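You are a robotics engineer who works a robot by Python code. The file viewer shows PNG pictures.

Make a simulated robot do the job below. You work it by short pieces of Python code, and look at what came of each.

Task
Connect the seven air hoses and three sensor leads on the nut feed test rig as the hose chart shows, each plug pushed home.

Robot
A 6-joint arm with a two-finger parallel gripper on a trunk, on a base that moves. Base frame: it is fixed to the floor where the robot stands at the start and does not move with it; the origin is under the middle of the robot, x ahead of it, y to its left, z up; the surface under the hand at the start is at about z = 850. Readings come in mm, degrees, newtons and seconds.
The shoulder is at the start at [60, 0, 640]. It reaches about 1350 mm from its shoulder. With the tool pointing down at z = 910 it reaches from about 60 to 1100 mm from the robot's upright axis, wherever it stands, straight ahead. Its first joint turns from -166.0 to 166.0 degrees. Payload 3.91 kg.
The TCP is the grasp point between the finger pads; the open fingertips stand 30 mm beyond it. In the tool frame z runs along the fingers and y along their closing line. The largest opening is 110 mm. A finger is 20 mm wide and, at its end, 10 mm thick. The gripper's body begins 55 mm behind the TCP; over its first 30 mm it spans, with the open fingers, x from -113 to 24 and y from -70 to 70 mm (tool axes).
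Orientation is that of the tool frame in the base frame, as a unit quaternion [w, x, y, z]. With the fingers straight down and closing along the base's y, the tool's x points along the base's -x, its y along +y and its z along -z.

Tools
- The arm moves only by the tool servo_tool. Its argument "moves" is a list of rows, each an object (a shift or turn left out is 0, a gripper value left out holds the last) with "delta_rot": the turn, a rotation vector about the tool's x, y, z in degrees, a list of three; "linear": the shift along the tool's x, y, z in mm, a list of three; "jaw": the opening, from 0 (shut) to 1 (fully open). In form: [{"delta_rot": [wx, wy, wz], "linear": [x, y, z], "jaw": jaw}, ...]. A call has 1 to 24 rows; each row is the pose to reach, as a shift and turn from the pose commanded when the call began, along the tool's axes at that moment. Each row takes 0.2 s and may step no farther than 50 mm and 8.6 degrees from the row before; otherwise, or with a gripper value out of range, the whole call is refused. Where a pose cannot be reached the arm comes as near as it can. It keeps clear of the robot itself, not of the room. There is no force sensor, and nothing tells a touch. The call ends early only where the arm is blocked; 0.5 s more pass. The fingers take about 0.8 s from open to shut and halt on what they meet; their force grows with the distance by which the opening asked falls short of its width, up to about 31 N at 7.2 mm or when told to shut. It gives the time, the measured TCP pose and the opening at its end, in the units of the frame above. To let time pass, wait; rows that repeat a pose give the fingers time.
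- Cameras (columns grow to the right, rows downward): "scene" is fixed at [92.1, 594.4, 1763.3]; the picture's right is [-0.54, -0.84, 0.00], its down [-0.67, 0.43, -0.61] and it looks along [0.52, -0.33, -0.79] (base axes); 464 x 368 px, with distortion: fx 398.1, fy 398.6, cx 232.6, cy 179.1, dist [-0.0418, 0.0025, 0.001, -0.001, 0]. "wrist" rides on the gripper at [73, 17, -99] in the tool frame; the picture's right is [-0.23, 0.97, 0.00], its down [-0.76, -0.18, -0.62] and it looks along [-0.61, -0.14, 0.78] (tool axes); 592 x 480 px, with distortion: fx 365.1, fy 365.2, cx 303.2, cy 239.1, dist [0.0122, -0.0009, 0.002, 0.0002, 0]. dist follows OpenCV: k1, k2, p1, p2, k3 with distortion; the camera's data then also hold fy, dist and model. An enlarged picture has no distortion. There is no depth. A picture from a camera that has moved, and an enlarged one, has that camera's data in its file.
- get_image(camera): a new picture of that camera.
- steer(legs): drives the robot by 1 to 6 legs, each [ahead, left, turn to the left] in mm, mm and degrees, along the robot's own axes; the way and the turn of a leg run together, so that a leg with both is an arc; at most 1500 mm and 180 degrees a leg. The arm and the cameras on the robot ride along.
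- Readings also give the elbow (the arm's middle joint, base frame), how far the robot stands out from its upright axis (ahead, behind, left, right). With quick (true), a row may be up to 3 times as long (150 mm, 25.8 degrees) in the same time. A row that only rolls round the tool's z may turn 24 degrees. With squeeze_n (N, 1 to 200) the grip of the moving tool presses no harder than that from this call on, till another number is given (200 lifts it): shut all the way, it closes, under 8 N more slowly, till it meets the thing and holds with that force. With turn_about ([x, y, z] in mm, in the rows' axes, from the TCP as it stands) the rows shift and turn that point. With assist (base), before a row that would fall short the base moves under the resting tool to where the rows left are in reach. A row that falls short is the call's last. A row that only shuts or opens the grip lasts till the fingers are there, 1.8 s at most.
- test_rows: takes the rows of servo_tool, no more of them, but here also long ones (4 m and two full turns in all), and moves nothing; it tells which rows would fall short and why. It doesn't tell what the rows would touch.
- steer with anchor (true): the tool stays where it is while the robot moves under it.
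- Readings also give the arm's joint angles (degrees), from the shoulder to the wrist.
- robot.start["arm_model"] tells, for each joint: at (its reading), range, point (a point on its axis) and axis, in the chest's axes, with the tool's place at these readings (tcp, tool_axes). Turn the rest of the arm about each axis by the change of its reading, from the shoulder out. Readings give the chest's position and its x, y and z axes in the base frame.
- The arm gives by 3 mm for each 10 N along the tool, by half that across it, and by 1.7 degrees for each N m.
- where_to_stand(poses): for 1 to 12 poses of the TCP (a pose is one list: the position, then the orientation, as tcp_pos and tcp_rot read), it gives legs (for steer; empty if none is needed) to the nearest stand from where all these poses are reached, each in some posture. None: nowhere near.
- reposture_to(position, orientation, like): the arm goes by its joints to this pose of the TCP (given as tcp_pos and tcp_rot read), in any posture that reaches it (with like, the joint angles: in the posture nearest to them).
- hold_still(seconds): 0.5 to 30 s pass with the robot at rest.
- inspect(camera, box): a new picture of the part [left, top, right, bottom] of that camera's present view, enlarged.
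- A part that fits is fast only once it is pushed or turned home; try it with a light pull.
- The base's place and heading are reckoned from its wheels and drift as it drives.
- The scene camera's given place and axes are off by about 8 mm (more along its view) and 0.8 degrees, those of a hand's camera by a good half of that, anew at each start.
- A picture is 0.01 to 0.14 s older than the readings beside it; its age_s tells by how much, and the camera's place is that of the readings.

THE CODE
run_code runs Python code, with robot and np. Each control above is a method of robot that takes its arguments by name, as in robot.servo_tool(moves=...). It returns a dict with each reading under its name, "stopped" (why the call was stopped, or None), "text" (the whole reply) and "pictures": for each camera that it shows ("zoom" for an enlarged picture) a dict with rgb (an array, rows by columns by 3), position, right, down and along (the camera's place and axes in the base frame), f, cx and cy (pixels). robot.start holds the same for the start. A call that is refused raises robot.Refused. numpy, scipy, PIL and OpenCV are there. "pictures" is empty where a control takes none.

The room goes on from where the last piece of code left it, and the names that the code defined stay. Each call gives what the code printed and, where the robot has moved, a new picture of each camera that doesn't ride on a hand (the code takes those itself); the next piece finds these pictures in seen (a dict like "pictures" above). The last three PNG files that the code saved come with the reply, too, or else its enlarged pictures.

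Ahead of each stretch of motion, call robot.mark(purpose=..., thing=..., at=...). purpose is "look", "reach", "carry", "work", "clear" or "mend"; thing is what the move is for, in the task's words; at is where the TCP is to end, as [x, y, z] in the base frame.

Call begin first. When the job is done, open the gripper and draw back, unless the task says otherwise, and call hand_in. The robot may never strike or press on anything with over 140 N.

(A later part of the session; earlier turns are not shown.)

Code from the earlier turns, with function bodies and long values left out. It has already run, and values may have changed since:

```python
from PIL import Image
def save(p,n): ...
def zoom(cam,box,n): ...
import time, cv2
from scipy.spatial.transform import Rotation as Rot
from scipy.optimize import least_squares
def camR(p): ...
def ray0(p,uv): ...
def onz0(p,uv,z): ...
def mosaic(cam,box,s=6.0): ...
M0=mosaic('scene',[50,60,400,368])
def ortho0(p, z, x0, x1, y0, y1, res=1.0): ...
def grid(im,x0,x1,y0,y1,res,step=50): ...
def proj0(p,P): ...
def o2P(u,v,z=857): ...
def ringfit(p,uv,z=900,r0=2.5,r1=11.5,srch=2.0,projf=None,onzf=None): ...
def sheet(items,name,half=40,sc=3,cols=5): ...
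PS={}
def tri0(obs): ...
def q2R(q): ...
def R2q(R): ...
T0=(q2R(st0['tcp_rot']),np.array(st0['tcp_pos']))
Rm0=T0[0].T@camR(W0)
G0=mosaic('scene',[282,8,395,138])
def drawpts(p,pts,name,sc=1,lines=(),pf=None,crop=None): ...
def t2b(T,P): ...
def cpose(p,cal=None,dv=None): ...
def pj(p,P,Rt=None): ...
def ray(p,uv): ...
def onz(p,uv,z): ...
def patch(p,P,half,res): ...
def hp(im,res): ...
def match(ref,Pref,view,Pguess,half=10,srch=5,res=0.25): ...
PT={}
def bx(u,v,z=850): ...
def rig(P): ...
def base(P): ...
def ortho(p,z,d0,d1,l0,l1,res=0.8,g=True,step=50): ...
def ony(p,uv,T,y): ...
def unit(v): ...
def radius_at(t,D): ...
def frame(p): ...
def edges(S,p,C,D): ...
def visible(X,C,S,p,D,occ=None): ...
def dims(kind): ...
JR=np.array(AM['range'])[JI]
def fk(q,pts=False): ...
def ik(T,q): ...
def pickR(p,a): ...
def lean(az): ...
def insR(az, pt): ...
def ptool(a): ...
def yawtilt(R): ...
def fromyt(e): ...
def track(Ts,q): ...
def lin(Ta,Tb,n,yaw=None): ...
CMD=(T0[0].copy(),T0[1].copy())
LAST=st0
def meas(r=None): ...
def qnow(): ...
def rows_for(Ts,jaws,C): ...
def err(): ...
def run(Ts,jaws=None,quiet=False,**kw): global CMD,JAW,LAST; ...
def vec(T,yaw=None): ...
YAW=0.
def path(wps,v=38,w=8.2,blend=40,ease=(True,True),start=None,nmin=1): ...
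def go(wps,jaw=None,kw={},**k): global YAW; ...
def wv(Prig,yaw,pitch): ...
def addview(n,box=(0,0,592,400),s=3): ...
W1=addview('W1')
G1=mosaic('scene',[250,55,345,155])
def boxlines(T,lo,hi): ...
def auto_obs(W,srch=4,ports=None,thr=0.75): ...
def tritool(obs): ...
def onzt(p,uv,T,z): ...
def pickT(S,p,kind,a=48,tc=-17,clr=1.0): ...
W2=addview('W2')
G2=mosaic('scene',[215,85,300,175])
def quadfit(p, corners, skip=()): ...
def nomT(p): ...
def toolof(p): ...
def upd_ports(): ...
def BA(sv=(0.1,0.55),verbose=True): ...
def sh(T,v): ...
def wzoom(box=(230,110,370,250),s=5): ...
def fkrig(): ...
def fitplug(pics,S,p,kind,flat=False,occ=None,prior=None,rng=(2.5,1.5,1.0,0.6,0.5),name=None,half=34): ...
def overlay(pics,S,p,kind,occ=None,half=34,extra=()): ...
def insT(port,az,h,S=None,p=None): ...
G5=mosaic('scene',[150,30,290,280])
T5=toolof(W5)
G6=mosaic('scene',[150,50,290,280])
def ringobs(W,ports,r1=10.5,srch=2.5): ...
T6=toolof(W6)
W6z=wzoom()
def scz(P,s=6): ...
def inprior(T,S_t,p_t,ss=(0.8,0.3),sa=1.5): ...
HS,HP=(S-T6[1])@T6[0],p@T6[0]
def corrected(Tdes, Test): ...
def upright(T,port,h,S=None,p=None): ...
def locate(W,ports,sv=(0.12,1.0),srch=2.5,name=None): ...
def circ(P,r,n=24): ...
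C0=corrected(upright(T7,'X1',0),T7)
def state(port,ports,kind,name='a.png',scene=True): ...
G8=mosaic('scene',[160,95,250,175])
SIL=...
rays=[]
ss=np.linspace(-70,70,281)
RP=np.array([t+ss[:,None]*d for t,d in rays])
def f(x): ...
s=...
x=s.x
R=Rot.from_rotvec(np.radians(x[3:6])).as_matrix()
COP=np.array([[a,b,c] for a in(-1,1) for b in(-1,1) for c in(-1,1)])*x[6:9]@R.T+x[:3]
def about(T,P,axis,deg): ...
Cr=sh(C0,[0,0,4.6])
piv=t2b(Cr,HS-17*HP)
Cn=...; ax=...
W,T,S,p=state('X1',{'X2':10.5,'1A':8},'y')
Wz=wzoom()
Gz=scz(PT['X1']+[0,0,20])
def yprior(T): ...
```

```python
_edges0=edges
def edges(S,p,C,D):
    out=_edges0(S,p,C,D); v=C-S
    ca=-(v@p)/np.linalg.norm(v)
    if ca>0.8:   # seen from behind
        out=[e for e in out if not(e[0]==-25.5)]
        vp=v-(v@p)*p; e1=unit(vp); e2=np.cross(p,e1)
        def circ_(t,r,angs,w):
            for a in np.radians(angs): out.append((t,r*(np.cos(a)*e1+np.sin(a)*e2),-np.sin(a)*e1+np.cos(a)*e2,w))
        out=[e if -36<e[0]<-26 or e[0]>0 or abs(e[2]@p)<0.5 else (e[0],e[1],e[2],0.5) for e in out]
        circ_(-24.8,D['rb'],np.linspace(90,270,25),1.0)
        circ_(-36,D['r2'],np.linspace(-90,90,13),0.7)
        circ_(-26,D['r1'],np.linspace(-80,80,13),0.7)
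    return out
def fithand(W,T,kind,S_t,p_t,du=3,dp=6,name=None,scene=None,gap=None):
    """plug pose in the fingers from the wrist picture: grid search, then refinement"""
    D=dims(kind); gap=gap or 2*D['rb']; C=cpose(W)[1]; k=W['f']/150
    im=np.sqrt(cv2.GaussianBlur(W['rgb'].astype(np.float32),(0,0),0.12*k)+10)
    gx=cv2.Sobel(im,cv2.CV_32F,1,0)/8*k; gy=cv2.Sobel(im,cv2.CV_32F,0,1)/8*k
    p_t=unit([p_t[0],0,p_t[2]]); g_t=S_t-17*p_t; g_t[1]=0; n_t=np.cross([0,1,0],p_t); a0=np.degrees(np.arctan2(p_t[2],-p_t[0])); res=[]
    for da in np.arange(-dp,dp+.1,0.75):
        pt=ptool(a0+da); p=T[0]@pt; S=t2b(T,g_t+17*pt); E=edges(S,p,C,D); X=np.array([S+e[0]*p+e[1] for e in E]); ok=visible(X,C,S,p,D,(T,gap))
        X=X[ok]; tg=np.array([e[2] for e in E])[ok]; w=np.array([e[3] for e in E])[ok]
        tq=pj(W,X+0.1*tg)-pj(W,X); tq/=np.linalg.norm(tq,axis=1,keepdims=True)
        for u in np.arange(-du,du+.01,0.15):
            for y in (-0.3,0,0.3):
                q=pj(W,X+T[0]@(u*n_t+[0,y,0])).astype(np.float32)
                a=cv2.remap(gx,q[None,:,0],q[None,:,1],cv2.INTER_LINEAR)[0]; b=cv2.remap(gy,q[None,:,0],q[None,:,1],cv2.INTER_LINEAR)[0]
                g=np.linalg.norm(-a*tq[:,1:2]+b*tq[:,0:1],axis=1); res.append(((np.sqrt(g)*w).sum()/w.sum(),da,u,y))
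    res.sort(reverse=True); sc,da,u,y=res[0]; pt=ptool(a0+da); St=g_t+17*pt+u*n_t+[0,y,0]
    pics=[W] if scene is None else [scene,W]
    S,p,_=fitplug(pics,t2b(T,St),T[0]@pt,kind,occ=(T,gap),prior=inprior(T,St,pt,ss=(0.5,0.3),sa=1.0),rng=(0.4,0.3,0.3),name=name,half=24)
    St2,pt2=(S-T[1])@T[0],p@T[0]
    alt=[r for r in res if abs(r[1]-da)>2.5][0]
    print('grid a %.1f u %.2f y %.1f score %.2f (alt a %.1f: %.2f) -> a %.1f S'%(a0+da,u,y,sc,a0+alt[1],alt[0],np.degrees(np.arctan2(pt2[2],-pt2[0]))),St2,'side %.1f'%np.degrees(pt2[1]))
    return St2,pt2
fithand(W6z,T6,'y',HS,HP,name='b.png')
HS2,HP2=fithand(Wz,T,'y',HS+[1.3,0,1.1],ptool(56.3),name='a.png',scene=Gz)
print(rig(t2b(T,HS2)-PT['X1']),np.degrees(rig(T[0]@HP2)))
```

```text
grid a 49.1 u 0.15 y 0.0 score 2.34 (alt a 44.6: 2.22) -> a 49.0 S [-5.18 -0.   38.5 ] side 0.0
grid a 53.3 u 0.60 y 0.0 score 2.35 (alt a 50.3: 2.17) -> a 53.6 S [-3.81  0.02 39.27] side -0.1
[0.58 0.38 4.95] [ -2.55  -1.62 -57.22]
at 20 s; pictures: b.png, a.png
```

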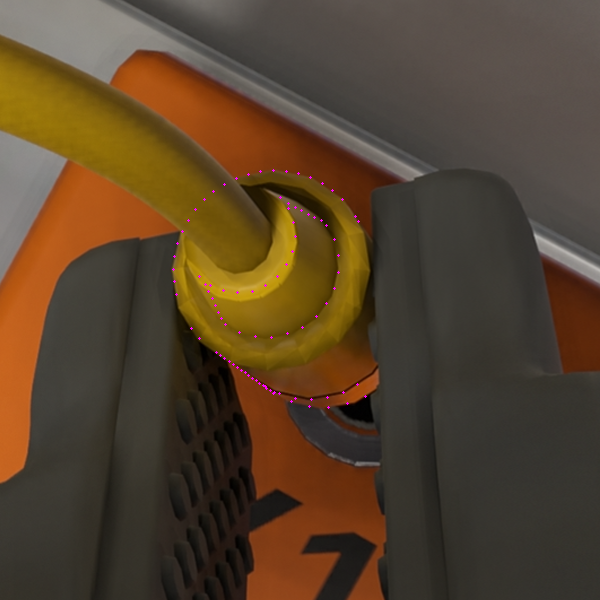

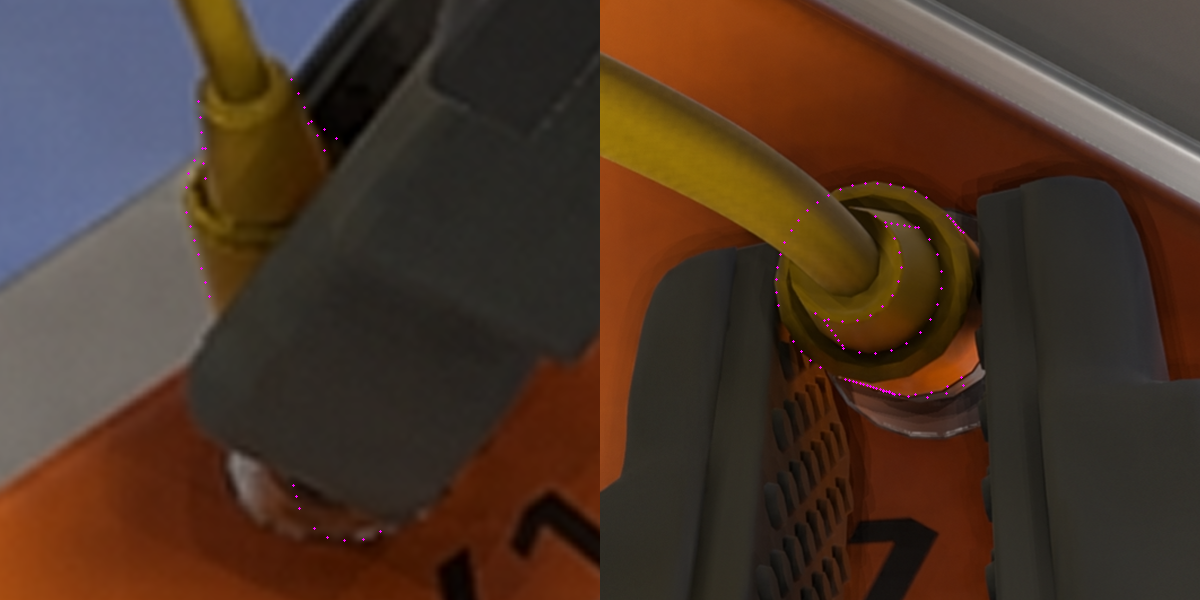

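```python
gp=t2b(T,HS2-17*HP2)-PT['X1']; print(rig(gp))
Cc=sh(CMD,[-gp[0],-gp[1],0])
run([Cc,Cc],squeeze_n=7)
robot.mark(purpose='work',thing='push yellow plug home in X1',at=[float(x) for x in Cc[1]-[0,0,5]])
e=lean(-40)
def pushpose(C,e,dz,over): return sh(C,np.array([0,0,-dz-over])-e*0.27*over)
run([Cc,Cc,pushpose(Cc,e,0,2.5),pushpose(Cc,e,2,5),pushpose(Cc,e,4.8,5),pushpose(Cc,e,4.8,5)],[0]*6,squeeze_n=200)
def look(port,ports,kind,S_t,p_t,name='a.png',scene=True):
    W=mosaic('wrist',[0,40,592,340],3); locate(W,ports); T=toolof(W); Wz=wzoom(); Wz['dv']=W['dv']
    print('defl',rig(T[1]-CMD[1]),rig(np.degrees(Rot.from_matrix(T[0]@CMD[0].T).as_rotvec())))
    S2,p2=fithand(Wz,T,kind,S_t,p_t,name=name,scene=scz(PT[port]+[0,0,20]) if scene else None)
    print('plug rel port',rig(t2b(T,S2)-PT[port]),np.degrees(rig(T[0]@p2))[:2],'copper z',t2b(T,COP[1])[2]); return W,T,S2,p2
HP3=ptool(56.5); HS3=HS2-17*HP2+17*HP3
W,T,S2,p2=look('X1',{'X2':10.5,'1A':8},'y',HS3,HP3)
```

```text
[ 1.34  0.86 21.92]
t 20.8 tcp [922.24 100.21 938.1 ] err [-0.26  0.57  0.52] [-0.01 -0.18 -0.41] gap 12.9 q [-17.   18.4  84.3  24.8  52.  132.5]
t 22.3 tcp [923.36  99.32 932.9 ] err [-0.17 -1.19  5.12] [ 0.06 -0.31 -0.15] gap 12.4 q [-16.9  18.5  84.6  25.2  51.6 131.9]
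dv [0.01 0.02 0.05 0.15 0.09 1.22] {'X2': (3.7, 0.02), '1A': (5.9, 0.02)}
defl [-1.91 -0.77  6.39] [-0.   -0.57  0.03]
grid a 55.0 u 0.15 y 0.0 score 2.49 (alt a 61.0: 2.29) -> a 55.3 S [-3.17  0.04 39.47] side -0.0
plug rel port [0.14 0.15 1.37] [-0.87 -0.61] copper z 904.1585594392819
at 22 s; pictures: scene, a.png
```

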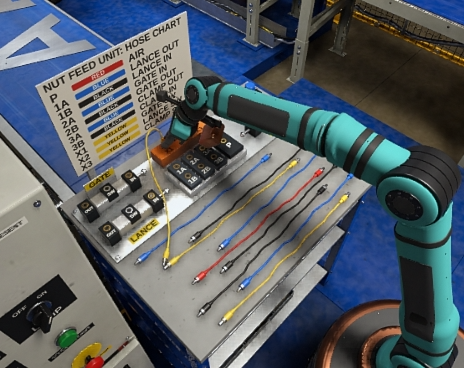

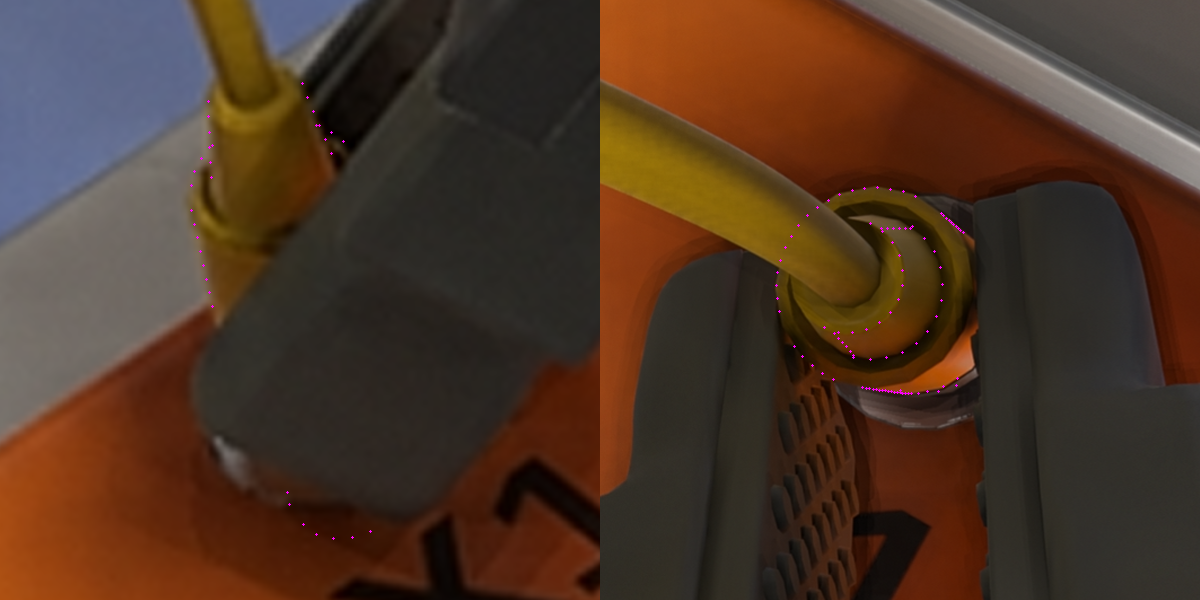

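```python
def hnow(port,ports,S_t):
    W=mosaic('wrist',[0,40,592,340],3); locate(W,ports); T=toolof(W); print('  h',rig(t2b(T,S_t)-PT[port]),'defl',rig(T[1]-CMD[1])); return W,T
run([pushpose(Cc,e,4.8,7.5)]*2)
W,T=hnow('X1',{'X2':10.5,'1A':8},S2)
robot.mark(purpose='work',thing='light pull on the yellow plug in X1',at=[float(x) for x in T[1]])
run([pushpose(Cc,e,4.8,2),pushpose(Cc,e,3.6,-2),pushpose(Cc,e,3.6,-2)])
W,T=hnow('X1',{'X2':10.5,'1A':8},S2)
```

```text
t 22.9 tcp [923.26  99.75 933.2 ] err [-0.79 -1.19  7.92] [-0.01 -0.47 -0.14] gap 12.4 q [-17.   18.5  84.8  25.1  51.3 131.9]
dv [ 0.03  0.05  0.08 -0.06  0.4   2.08] {'X2': (3.5, 0.03), '1A': (6.7, 0.04)}
  h [0.12 0.13 0.75] defl [-2.56 -1.23  8.22]
t 23.7 tcp [923.63  99.97 933.4 ] err [ 1.54  0.68 -2.58] [-0.1  -0.09 -0.2 ] gap 12.4 q [-17.   18.4  84.6  24.7  51.8 132.3]
dv [ 0.06 -0.01  0.03  0.41  1.83 -0.12] {'X2': (3.6, 0.02), '1A': (5.8, 0.01)}
  h [0.14 0.17 0.73] defl [-0.27  0.69 -2.29]
at 24 s; pictures: scene, 282_zoom.png, 283_zoom.png, 284_zoom.png
```

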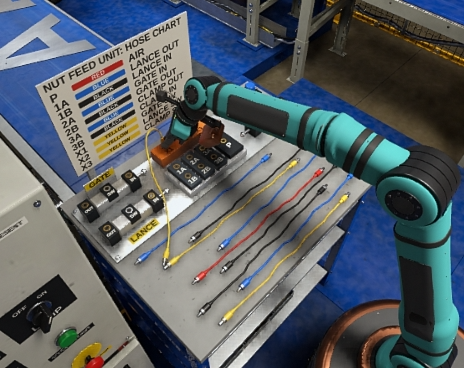

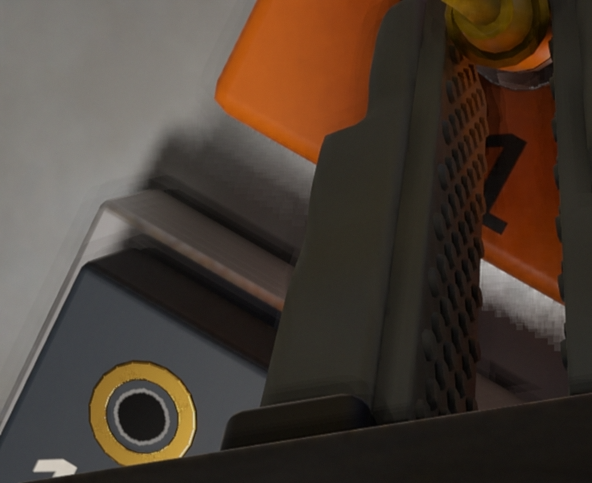

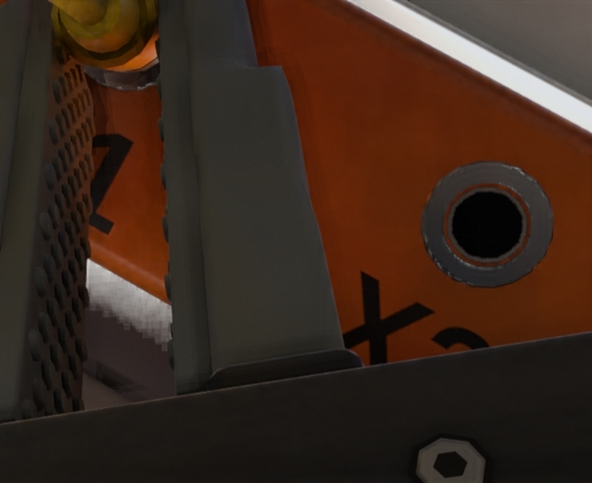

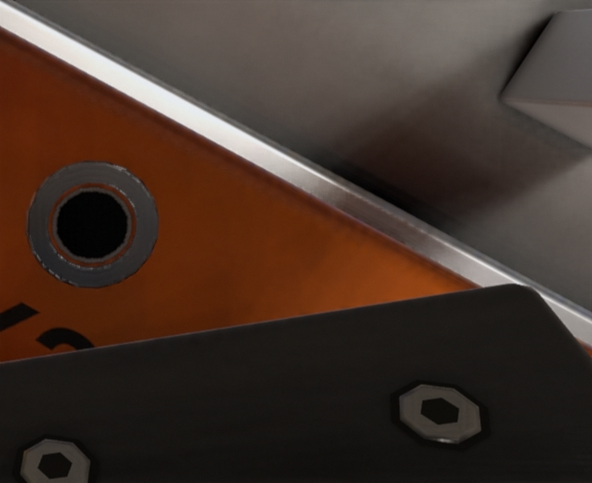

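```python
Cz=pushpose(Cc,e,4.0,0)
back=-Cz[0][:,2]
robot.mark(purpose='clear',thing='yellow plug in X1',at=[float(x) for x in Cz[1]+back*60+[0,0,25]])
run([Cz,Cz,sh(Cz,back*8+[0,0,2]),sh(Cz,back*30+[0,0,10]),sh(Cz,back*60+[0,0,25])],[0.0,0.22,0.22,0.22,0.22]); YAW=vec(CMD,YAW)[3]
def seat(port,kind,name=None,W=None):
    G=scz(PT[port]+[0,0,15]); P=PT[port]
    pr=lambda S,p:np.array([(S-P)[0]/0.15,(S-P)[1]/0.15,np.degrees(p[0])/1.5,np.degrees(p[1])/1.5])
    S,p,t_=fitplug([G] if W is None else [G,W],P+[0,0,0.7],[0,0,-1],kind,prior=pr,rng=(1.5,1,0.6,0.5),half=30,name=name)
    print(port,'seat',rig(S-P),np.degrees(rig(p))[:2]); return G,S,t_
G,S,t_=seat('X1','y','a.png')
G9=mosaic('scene',[120,130,235,290]); save(G9,'b.png')
```

```text
t 25.6 tcp [ 896.85   78.25 1010.7 ] err [-0.72 -0.    1.91] [-0.23 -0.01 -0.21] gap 24.3 q [-15.4  15.1  81.2  23.3  58.8 134. ]
X1 seat [ 0.03  0.05 -0.61] [-0.89 -1.18]
at 26 s; pictures: scene, a.png, b.png
```

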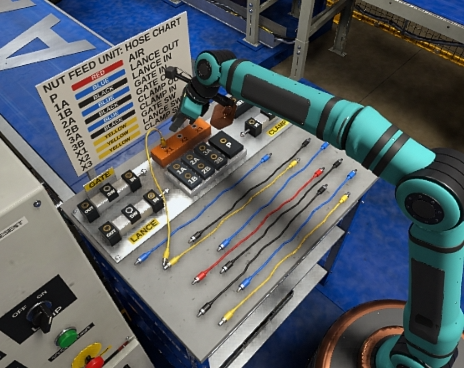

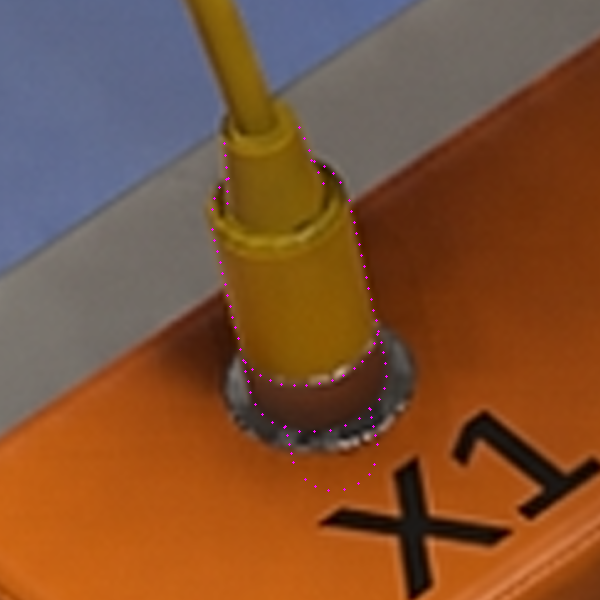

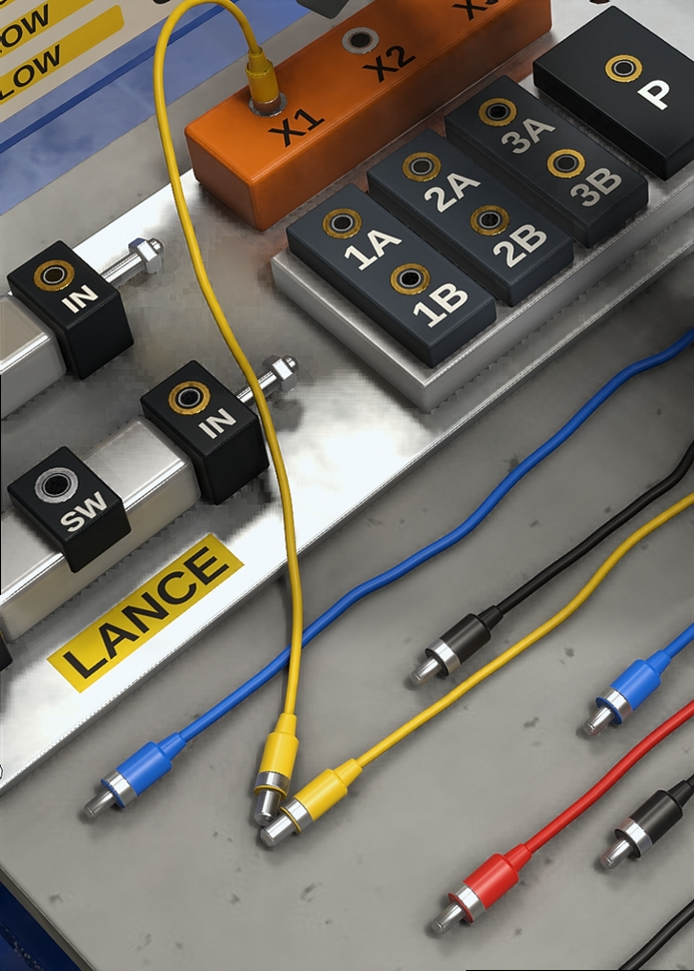

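```python
Image.fromarray(ortho(M0,898,740,1010,-330,450,0.5,step=20)).save('a.png')
Image.fromarray(ortho(M0,858.3,740,1010,-330,450,0.5,step=20)).save('b.png')
SIL2=[(G0,T0,2,[(804,1018),(862,982),(972,983),(981,995),(983,1102),(975,1113),(900,1138),(820,1137),(806,1128)]),
(G1,toolof(W1),2,[(296,1080),(340,1117),(385,1146),(425,1100),(468,1037),(375,972),(330,1030)]),
(G2,toolof(W2),2,[(188,1005),(212,1043),(238,1076),(290,1047),(341,1010),(342,995),(205,962)]),
(G5,T5,1,[(292,347),(325,325),(369,375),(362,394),(331,411),(294,386)]),
(G6,T6,1,[(71,187),(100,172),(143,213),(118,254),(74,240)])]
rays=[]
for G,TT,s,pts in SIL2:
    for uv in pts:
        t,d=ray(G,(np.array(uv)+0.5)/s-0.5); t=(t-TT[1])@TT[0]; d=d@TT[0]; c=np.array([82,18,-110.]); rays.append((t+d*((c-t)@d),d))
ss=np.linspace(-40,40,161); RP=np.array([t+ss[:,None]*d for t,d in rays])
def f(x):
    R=Rm0@Rot.from_rotvec(np.radians(x[3:6])).as_matrix(); q=np.abs((RP-x[:3])@R)-(x[6:9]-2.5)
    return np.concatenate([(np.linalg.norm(np.maximum(q,0),axis=2)+np.minimum(q.max(2),0)-2.5).min(1),x[3:6]/3])
s=least_squares(f,[82,18,-110,0,0,0,13,13,12],loss='soft_l1'); x=s.x; print(x,np.sqrt((s.fun**2).mean()))
CAMB=np.array([[a,b,c] for a in(-1,1) for b in(-1,1) for c in(-1,1)])*x[6:9]@(Rm0@Rot.from_rotvec(np.radians(x[3:6])).as_matrix()).T+x[:3]; print(CAMB)
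for a in (48,51,53,54,55,56): print(a,min((30-c[2])*np.cos(np.radians(a))-(c[0]-10)*np.sin(np.radians(a)) for c in CAMB)+1)
```

```text
[  80.57   19.01 -112.13   -0.19   -0.76   13.09   11.51   11.69   12.37] 0.8422372855152643
[[ 100.72   15.15 -113.13]
 [  85.75   11.24  -93.82]
 [  84.68    5.93 -127.44]
 [  69.71    2.03 -108.13]
 [  91.43   35.98 -116.13]
 [  76.45   32.08  -96.82]
 [  75.39   26.77 -130.43]
 [  60.41   22.87 -111.12]]
48 27.56234642864461
51 20.057462788461486
53 14.684100811594462
54 11.73417060375452
55 8.780970663564474
56 5.8254005643343305
at 26 s; pictures: a.png, b.png
```

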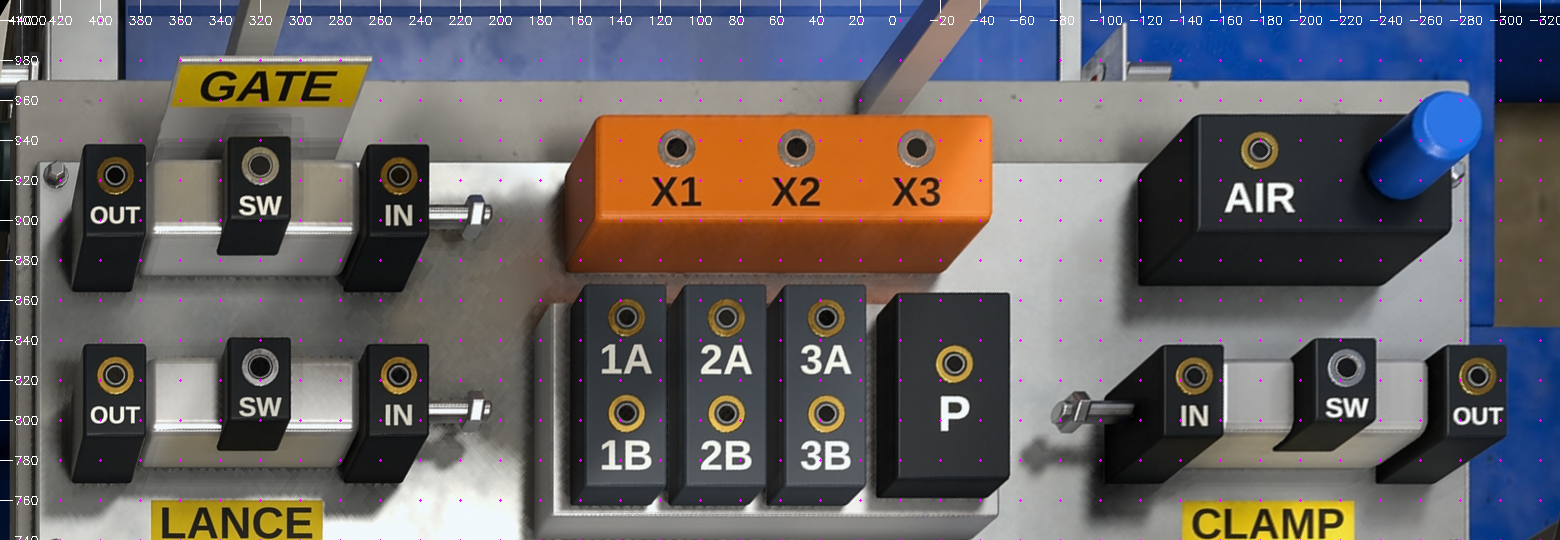

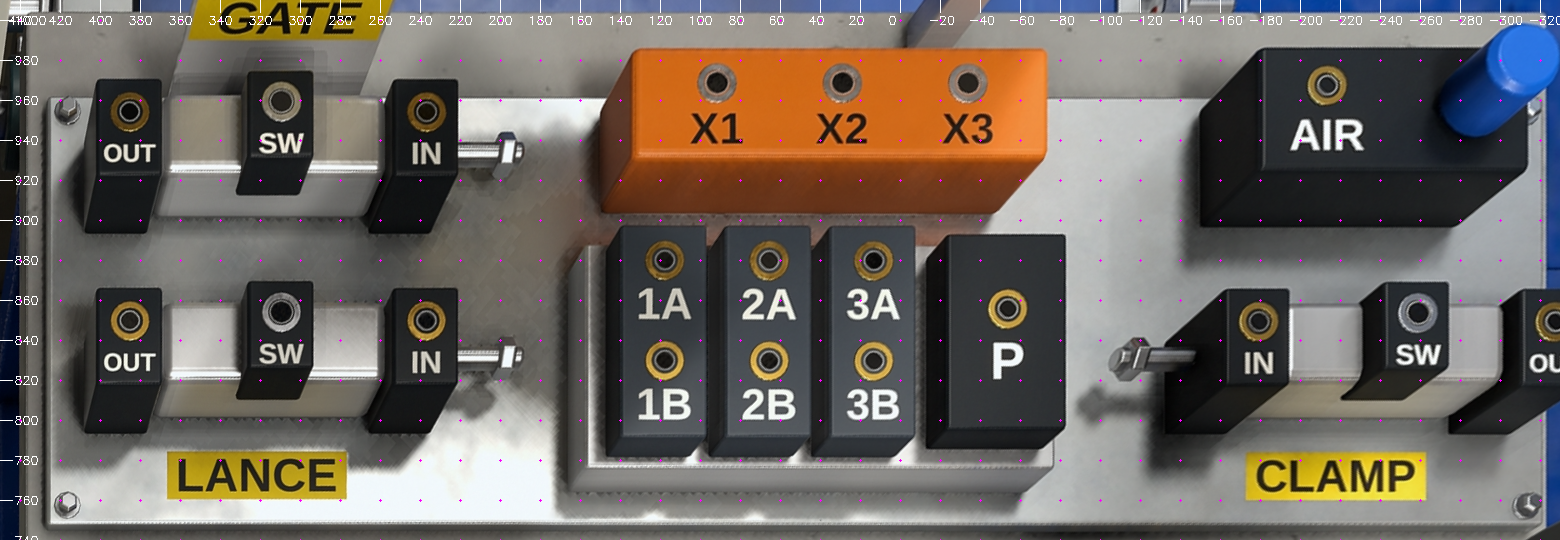

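```python
ENV={'table':[425,1003,-325,437,700,850.1],'plate':[748,961,-322,426,800,858.3],'mbase':[764,875,-60,167,800,878],'valves':[768,868,17,156,800,898.3],'Pblk':[770,864,-55,2,800,898.3],
'X':[902,953,-46,152,800,898.3],'AIRb':[896,953,-276,-149,800,898.3],'knob':[907,943,-268,-232,800,935],'lance':[793,838,236,409,800,898.3],'lsw':[798,838,305,336,800,904.2],'lrod':[806,824,196,236,800,887],
'gate':[893,938,236,409,800,898.3],'gsw':[898,938,305,336,800,904.2],'grod':[906,924,196,236,800,887],'clamp':[792,838,-303,-131,800,898.3],'csw':[797,838,-233,-202,800,904.2],'crod':[806,824,-131,-91,800,887],
'sign':[942,950,281,369,800,942],'chart':[982,1000,-45,360,850,1300],'cab':[300,1100,480,900,0,1500]}
def surf(c8,step=5):
    o=c8[0]; ax=[c8[4]-o,c8[2]-o,c8[1]-o]; g=[np.linspace(0,1,max(2,int(np.linalg.norm(a)/step)+1)) for a in ax]
    G=np.stack(np.meshgrid(*g,indexing='ij'),-1).reshape(-1,3); G=G[((G==0)|(G==1)).any(1)]; return o+G@np.array(ax)
def c8(lo,hi): return np.array([[x,y,z] for x in (lo[0],hi[0]) for y in (lo[1],hi[1]) for z in (lo[2],hi[2])],float)
sph=np.array([[np.sin(a)*np.cos(b),np.sin(a)*np.sin(b),np.cos(a)] for a in np.linspace(0,np.pi,14) for b in np.linspace(0,2*np.pi,24,endpoint=False)])
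HAND={'copper':surf(COP),'cam':np.vstack([surf(CAMB,4),surf(c8((35,10,-128),(70,22,-112)))]),'body':np.vstack([surf(c8((-24,-56,-100),(24,56,-55)),6),surf(c8((-48,-28,-105),(-24,28,-68)),6)]),
      'wrist':np.vstack([sph*66+[0,0,-205],sph*42+[0,0,-135]])}
def fingers(gap): return np.vstack([surf(c8((-10,s*gap/2,8),(10,s*(gap/2+10),30)),3.4) for s in(-1,1)]+[surf(c8((-11,s*gap/2,-55),(11,s*(gap/2+15),8)),5) for s in(-1,1)])
DONE={'X1':'y'}
def clear(T,gap=15,skip=(),segs=(),show=True,thr=12):
    out={}
    for part,pts in list(HAND.items())+[('fing',fingers(gap))]:
        P=rig(t2b(T,pts))
        for k,b in ENV.items():
            lo=np.array(b[0::2]); hi=np.array(b[1::2]); q=np.maximum(lo-P,P-hi); out[part,k]=float((np.linalg.norm(np.maximum(q,0),axis=1)+np.minimum(q.max(1),0)).min())
        for k in DONE:
            if k in skip: continue
            c=rig(PT[k]); q=np.stack([np.linalg.norm(P[:,:2]-c[:2],axis=1)-np.where(P[:,2]>c[2]+26,5,7.4),P[:,2]-(c[2]+37)],1); out[part,'plug '+k]=float((np.linalg.norm(np.maximum(q,0),axis=1)+np.minimum(q.max(1),0)).min())
        for nm,a,b,r in segs:
            a,b=rig(a),rig(b); t=np.clip((P-a)@(b-a)/((b-a)@(b-a)),0,1); out[part,nm]=float(np.linalg.norm(P-a-t[:,None]*(b-a),axis=1).min()-r)
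    res={k:round(v,1) for k,v in sorted(out.items(),key=lambda kv:kv[1]) if v<thr}
    if show: print(res)
    return out
def pathclear(Ts,gap=15,skip=(),segs=(),thr=15):
    m={}
    for i,T in enumerate(Ts):
        for k,v in clear(T,gap,skip,segs,show=False).items():
            if v<m.get(k,(1e9,))[0]: m[k]=(round(v,1),i)
    Q=track(Ts,qnow()); lim=np.minimum(Q-JR[:,0],JR[:,1]-Q).min(0); 
    print(len(Ts),'rows',{k:v for k,v in sorted(m.items(),key=lambda kv:kv[1]) if v[0]<thr},'joint margin',lim.round(0),'min|J5|',np.abs(Q[:,4]).min().round(0),'max step',np.abs(np.diff(np.vstack([qnow(),Q]),axis=0)).max(0).round(0))
def hdir(az): return lean(az)
def azof(p): q=rig(p); return np.degrees(np.arctan2(q[1],-q[0]))
Image.fromarray(ortho(G9,857,600,860,140,420,0.25,step=20)).save('a.png')
uvS=(270,790); Sg=onz(G9,uvS,856.7); pg=unit(Sg-onz(G9,(286,720),856.7))
S1,p1,t1=fitplug([G9],Sg,pg,'y',flat=True); print(rig(S1),azof(p1))
S1f,p1f,t1f=fitplug([G9],S1,p1,'y',prior=lambda S,p:np.array([(S[2]-856.7)/0.1])); print(rig(S1f),azof(p1f),np.degrees(p1f[2]))
Sn,pn,t2=fitplug([G9],onz(G9,(292,818),856.7),hdir(88),'y',flat=True); print(rig(Sn),azof(pn))
Image.fromarray(np.hstack([t1,t1f,t2])).save('b.png')
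```

```text
[667.54 340.   856.77] 52.05728880842273
[667.57 339.98 856.7 ] 52.1300233194306 -0.41686252148423647
[652.74 342.25 856.77] 90.74397787971057
at 26 s; pictures: a.png, b.png
```

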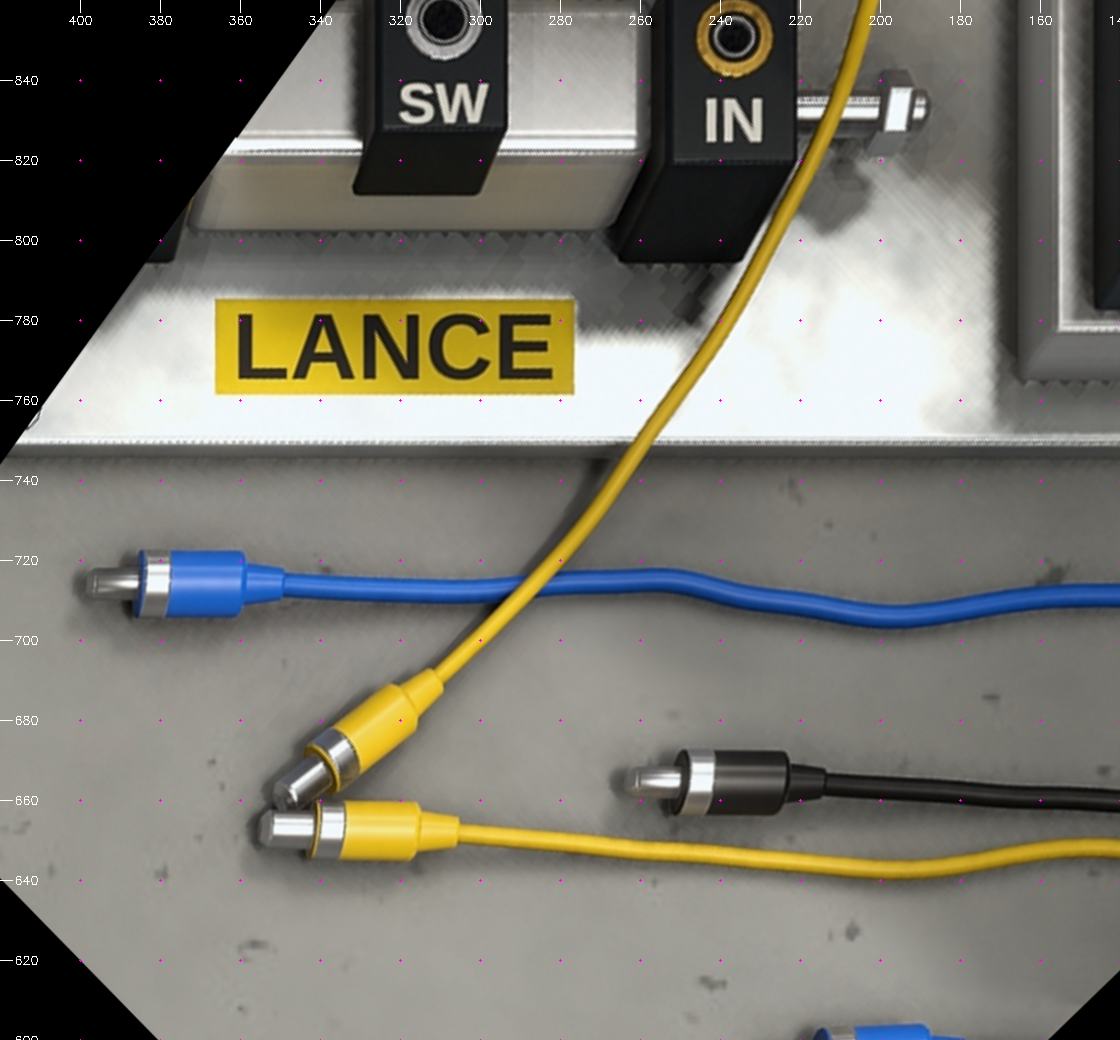

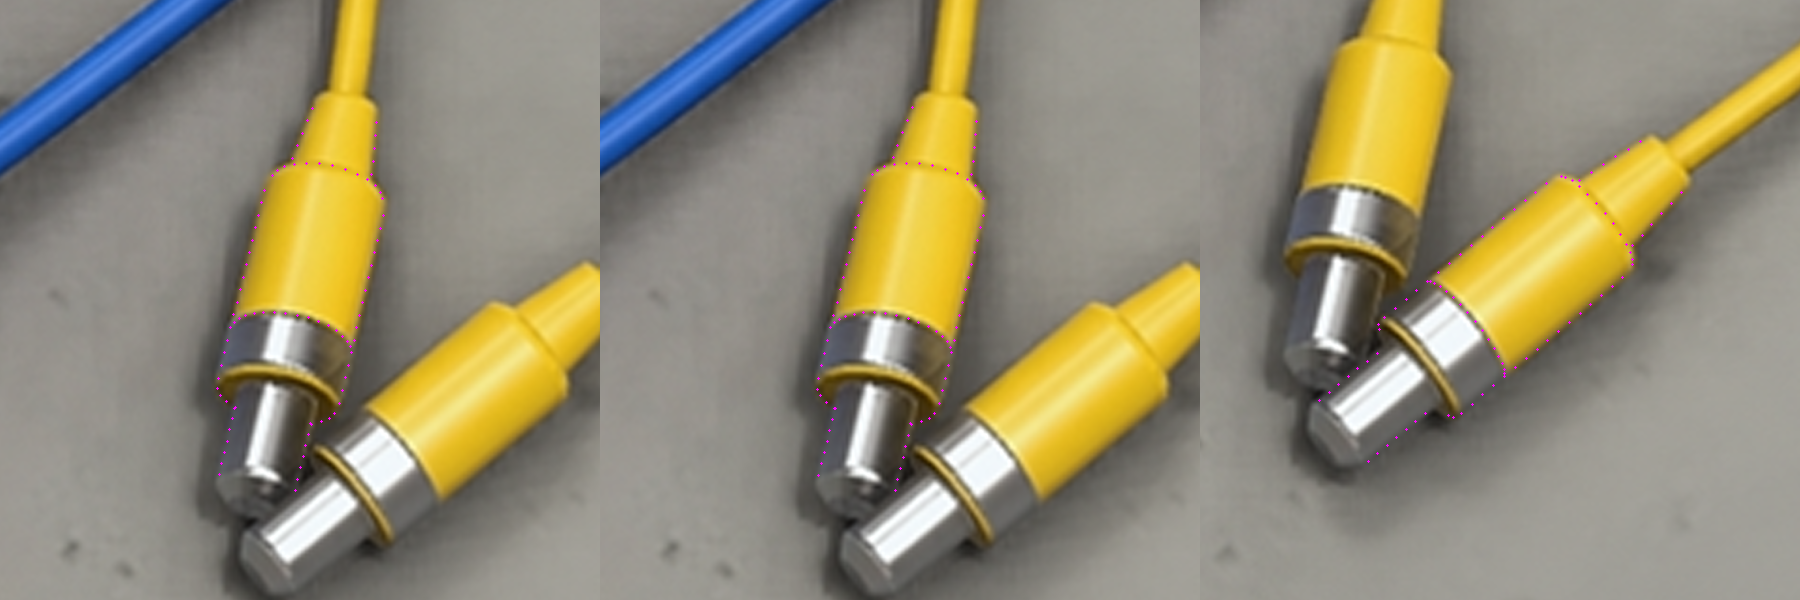

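```python
def plugsegs(nm,S,p,kind): return [(nm,S-4*p,S-22*p,dims(kind)['rb']+0.3),(nm+'pin',S+9*p,S-34*p,4.8)]
segs=plugsegs('y2',Sn,pn,'y')+[('b1',base([713,345,853]),base([708,150,853]),2.6)]
for a in (50,52):
    Tp=pickT(S1,p1,'y',a=a,tc=-20); print(a,yawtilt(Tp[0]),rig(Tp[1]),rig(t2b(Tp,[80,19,-112]))); clear(Tp,19,segs=segs)
    hs,hp=(S1-Tp[1])@Tp[0],ptool(a)
    for az in (-5,5,15):
        Ti=insT('GSW',az,-1,hs,hp); print('  ',az,yawtilt(Ti[0]),track(lin(Tp,Ti,8,yaw=yawtilt(Ti[0])[0]%360),ik(Tp,np.array([-28,20,93,40,94,-127.])))[-1],end=' '); clear(Ti,14)
Tp=pickT(S1,p1,'y',a=51,tc=-20); pre=vec(Tp,140); pre[:3]+=-25*p1+[0,0,70]
Ts,V=path([wv([790,120,1060],-90,10),wv([700,200,1040],60,-10),pre],blend=150); pathclear(Ts,20); print(V[::4,3:].round(),rig(V[::4,:3]).round())
```

```text
50 [141.78   0.   -50.  ] [690.01 311.17 878.02] [759.4  191.28 888.73]
{('fing', 'table'): 1.0, ('fing', 'y2'): 1.3, ('fing', 'y2pin'): 3.3, ('fing', 'b1'): 9.1, ('cam', 'mbase'): 10.4}
   -5 [-161.16    0.     40.  ] [ -38.26   19.27   84.73  -19.72   39.32 -149.38] {('copper', 'lsw'): 1.3, ('copper', 'lance'): 2.5, ('fing', 'gsw'): 6.0, ('fing', 'gate'): 11.9}
   5 [-171.16    0.     40.  ] [ -40.02   20.39   83.1   -28.37   44.47 -134.06] {('copper', 'lsw'): 1.7, ('copper', 'lance'): 2.5, ('fing', 'gsw'): 6.0, ('fing', 'gate'): 11.9}
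   15 [178.84   0.    40.  ] [ -41.55   21.99   80.74  -34.14   50.97 -121.62] {('copper', 'lance'): -1.4, ('fing', 'gsw'): 6.0, ('copper', 'lsw'): 7.3, ('fing', 'sign'): 9.6, ('fing', 'gate'): 11.9}
52 [141.78   0.   -52.  ] [690.59 310.44 877.42] [760.15 190.31 883.34]
{('fing', 'table'): 1.0, ('fing', 'y2'): 1.6, ('fing', 'y2pin'): 3.6, ('fing', 'b1'): 8.5, ('cam', 'plate'): 9.3, ('cam', 'mbase'): 9.5}
   -5 [-161.16    0.     38.  ] [ -38.12   19.76   83.45  -17.77   41.76 -151.15] {('copper', 'lsw'): 5.3, ('copper', 'lance'): 5.8, ('fing', 'gsw'): 6.5}
   5 [-171.16    0.     38.  ] [ -39.79   20.84   81.87  -25.89   46.48 -136.22] {('copper', 'lance'): 4.8, ('copper', 'lsw'): 6.0, ('fing', 'gsw'): 6.5}
   15 [178.84   0.    38.  ] [ -41.25   22.38   79.59  -31.55   52.53 -123.78] {('copper', 'lance'): 3.5, ('fing', 'gsw'): 6.5, ('fing', 'sign'): 9.6, ('copper', 'lsw'): 11.1}
37 rows {} joint margin [133.  88.  53. 118.  18.  40.] min|J5| 62.0 max step [1. 2. 1. 5. 6. 9.]
[[-123.   -0.   31.]
 [ -95.   -0.   15.]
 [ -65.   -0.    7.]
 [ -33.    0.    2.]
 [  -1.    0.   -2.]
 [  30.    0.   -6.]
 [  61.    0.  -13.]
 [  91.    0.  -25.]
 [ 119.    0.  -40.]
 [ 142.    0.  -51.]] [[ 888.   82. 1014.]
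 [ 813.  112. 1047.]
 [ 775.  133. 1056.]
 [ 756.  150. 1052.]
 [ 737.  167. 1048.]
 [ 718.  184. 1044.]
 [ 705.  205. 1032.]
 [ 702.  234. 1005.]
 [ 704.  266.  973.]
 [ 706.  291.  948.]]
at 26 s; pictures: none, as the robot has not moved
```

```python
AG=51.5; TC=-20
Tp=pickT(S1,p1,'y',a=AG,tc=TC); pre=vec(Tp,140); pre[:3]+=-35*p1+[0,0,55]
OFF=base([-1.3,-0.2,0.9])
pre[:3]-=OFF
wps=[wv([790,120,1060],-90,10),wv([700,200,1040],60,-10),pre]
Ts,V=path(wps,blend=150); pathclear(Ts,20)
robot.mark(purpose='reach',thing='free plug of the X1 sensor lead (for GATE SW)',at=[float(x) for x in Tp[1]])
go(wps,jaw=0.175,blend=150)
def aim(S,p,kind,name='a.png',rng=(2.5,1.5,1.0,0.6,0.5),G=None):
    """hand pose from the wrist picture of a plug whose place is known"""
    W=robot.get_image(camera='wrist')['pictures']['wrist']; W['cam']='wrist'; uv=pj(W,S-12*p)
    uv=np.clip(uv,[60,50],[530,430]); Wz=wzoom((uv[0]-59,uv[1]-48,uv[0]+59,uv[1]+48),5)
    Tc=toolof(Wz); tm=(Tc[1]+meas()[1]+2*(CMD[1]+OFF))/4; Wz['dv']=np.concatenate([np.zeros(3),tm-Tc[1]]); T=toolof(Wz)
    vd=unit(S-cpose(Wz)[1])
    S2,p2,_=fitplug([Wz],S,p,kind,occ=(T,LAST['finger_gap']),prior=lambda S_,p_:np.concatenate([[(S_-S)@vd/0.15],(S_-S)/3,(p_-p)*57/0.5]),name=name,rng=rng)
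    d=(S-12*p)-(S2-12*p2); Te=(T[0],T[1]+d); print('aim shift',rig(d),'dir',np.degrees(rig(p2-p)),'off',rig(Te[1]-CMD[1]),rig(np.degrees(Rot.from_matrix(Te[0]@CMD[0].T).as_rotvec()))); return Te
Te=aim(S1,p1,'y')
W=robot.get_image(camera='wrist')['pictures']['wrist']; save(W,'b.png')
```

```text
37 rows {} joint margin [133.  88.  52. 118.  18.  40.] min|J5| 62.0 max step [1. 3. 1. 5. 6. 9.]
t 34.3 tcp [712.62 283.99 931.5 ] err [-0.65  0.77 -0.17] [-0.09  0.   -0.11] gap 19.1 q [ -26.7   18.6   89.2   45.5   97.  -119.7]
aim shift [-0.15 -0.3  -0.41] dir [-0.3  -0.24  0.17] off [-1.4   0.07  0.41] [-0.1  -0.02  0.2 ]
at 34 s; pictures: scene, a.png, b.png
```

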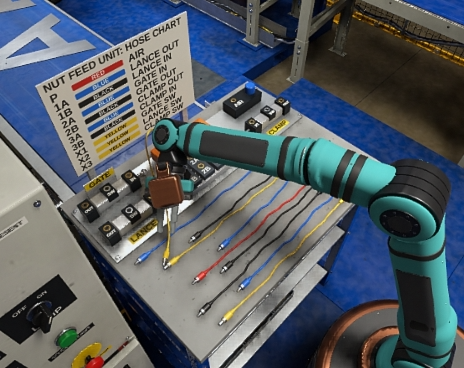

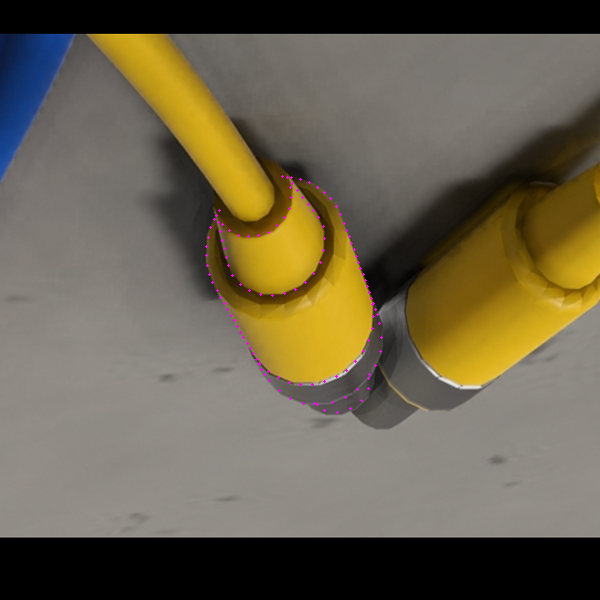

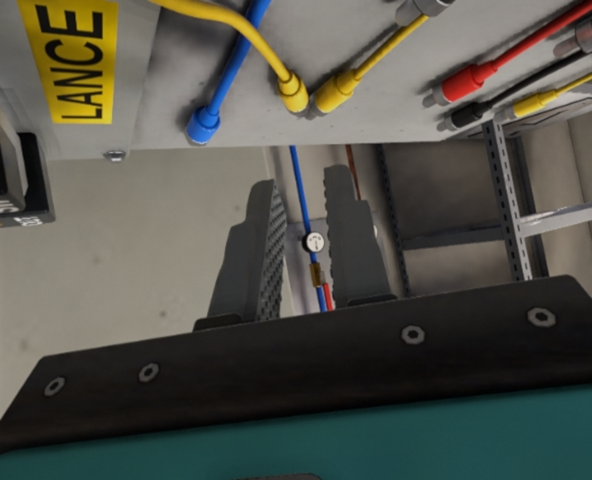

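```python
def descend(Tp,Te,p,back=4,up=20,jaw=None):
    tgt=vec(corrected(Tp,Te),YAW); mid=tgt.copy(); mid[:3]+=-back*p+[0,0,up]
    go([mid,tgt],v=22,blend=15,jaw=jaw)
def nomhand(W):
    W['dv']=np.zeros(6); return toolof(W)
def atplug(Tp,S,p,kind,name='a.png'):
    Wz=wzoom(); T=nomhand(Wz); hs,hp=(S-Tp[1])@Tp[0],p@Tp[0]
    S2,p2,_=fitplug([Wz],t2b(T,hs),T[0]@hp,kind,occ=(T,LAST['finger_gap']),prior=lambda S_,p_:np.concatenate([[((S_-T[1])@T[0]-hs)@hp/0.1],(p_@T[0]-hp)*57/1.0]),name=name,rng=(2,1.2,0.7,0.5,0.4))
    d=(S2-20*p2-T[1])@T[0]-(hs-20*hp); print('plug is off by (side, up)',round(d[1],2),round(float((T[0]@d)[2]),2),'dir',np.degrees(p2@T[0]-hp)); return T[0]@d
descend(Tp,Te,p1)
d=atplug(Tp,S1,p1,'y')
```

```text
t 35.8 tcp [692.15 311.28 878.  ] err [0.3  0.73 0.84] [-0.14  0.07  0.1 ] gap 19.1 q [ -29.1   18.8   94.9   46.2   91.4 -122.4]
plug is off by (side, up) -0.47 0.08 dir [ 0.18 -0.07  0.14]
at 36 s; pictures: scene, a.png
```

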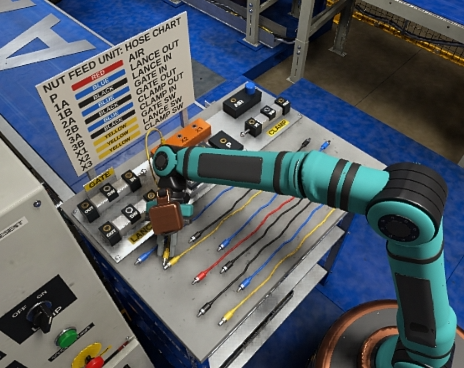

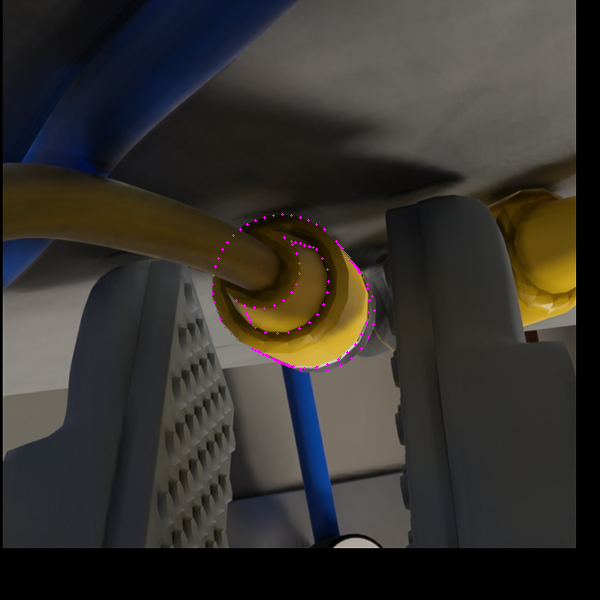

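```python
HS,HP=(S1-Tp[1])@Tp[0],ptool(AG)
def grip(d=None):
    C=CMD if d is None else sh(CMD,[d[0],d[1],0])
    run([C],[0.0]); 
def carry(port,az,yaw,mids,h=38,blend=50,skip=(),dry=False,appr=(-22,0,25),v=38):
    Tq=insT(port,az,h); tq=vec(Tq,yaw); tq[:3]-=OFF
    w=tq.copy(); w[:3]+=-appr[0]*lean(az)+appr[1]*np.cross([0,0,1],lean(az))+[0,0,appr[2]]; w[5]-=4
    wps=list(mids)+[w,tq]; Ts,V=path(wps,blend=blend,v=v); pathclear(Ts,14,skip)
    if dry: print(np.hstack([rig(V[:,:3]),V[:,3:]])[::2].round()); clear(insT(port,az,-1),14); return
    go(wps,blend=blend,v=v)
grip()
robot.mark(purpose='carry',thing='sensor lead plug to GATE SW',at=[float(x) for x in insT('GSW',3,0)[1]])
c=vec(CMD,YAW)
carry('GSW',3,190,[c+[0,0,60,0,0,10],wv([790,315,1010],170,5)])
def visports(W,box=(0,0,592,400)):
    T=toolof(W); R,t=cpose(W); out={}
    for k in PS:
        if k in DONE: continue
        X=circ(PT[k],10,12); uv=pj(W,X); h,w=W['rgb'].shape[:2]
        if ((PT[k]-t)@R)[2]<30 or uv.min()<8 or uv[:,0].max()>w-8 or uv[:,1].max()>h-8: continue
        ok=visible(X,t,t2b(T,HS),T[0]@HP,dims('a'),(T,14))
        if ok.mean()>0.9: out[k]=10.3
    return out
W=mosaic('wrist',[0,0,592,360],3); save(W,'b.png'); print(visports(W))
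```

```text
t 36.3 tcp [692.32 311.13 878.2 ] err [0.47 0.58 1.04] [-0.25  0.26 -0.35] gap 11.8 q [ -29.    18.7   95.    46.3   91.1 -122. ]
15 rows {} joint margin [124.  98.  54. 120.  22.  30.] min|J5| 48.0 max step [1. 1. 4. 7. 8. 3.]
t 40.0 tcp [901.97 323.95 978.2 ] err [-1.01  1.01 -0.21] [-0.25  0.32 -0.25] gap 11.9 q [ -39.6   19.8   79.1  -23.8   48.8 -140.5]
{'GOUT': 10.3, 'GIN': 10.3}
at 40 s; pictures: scene, b.png
```

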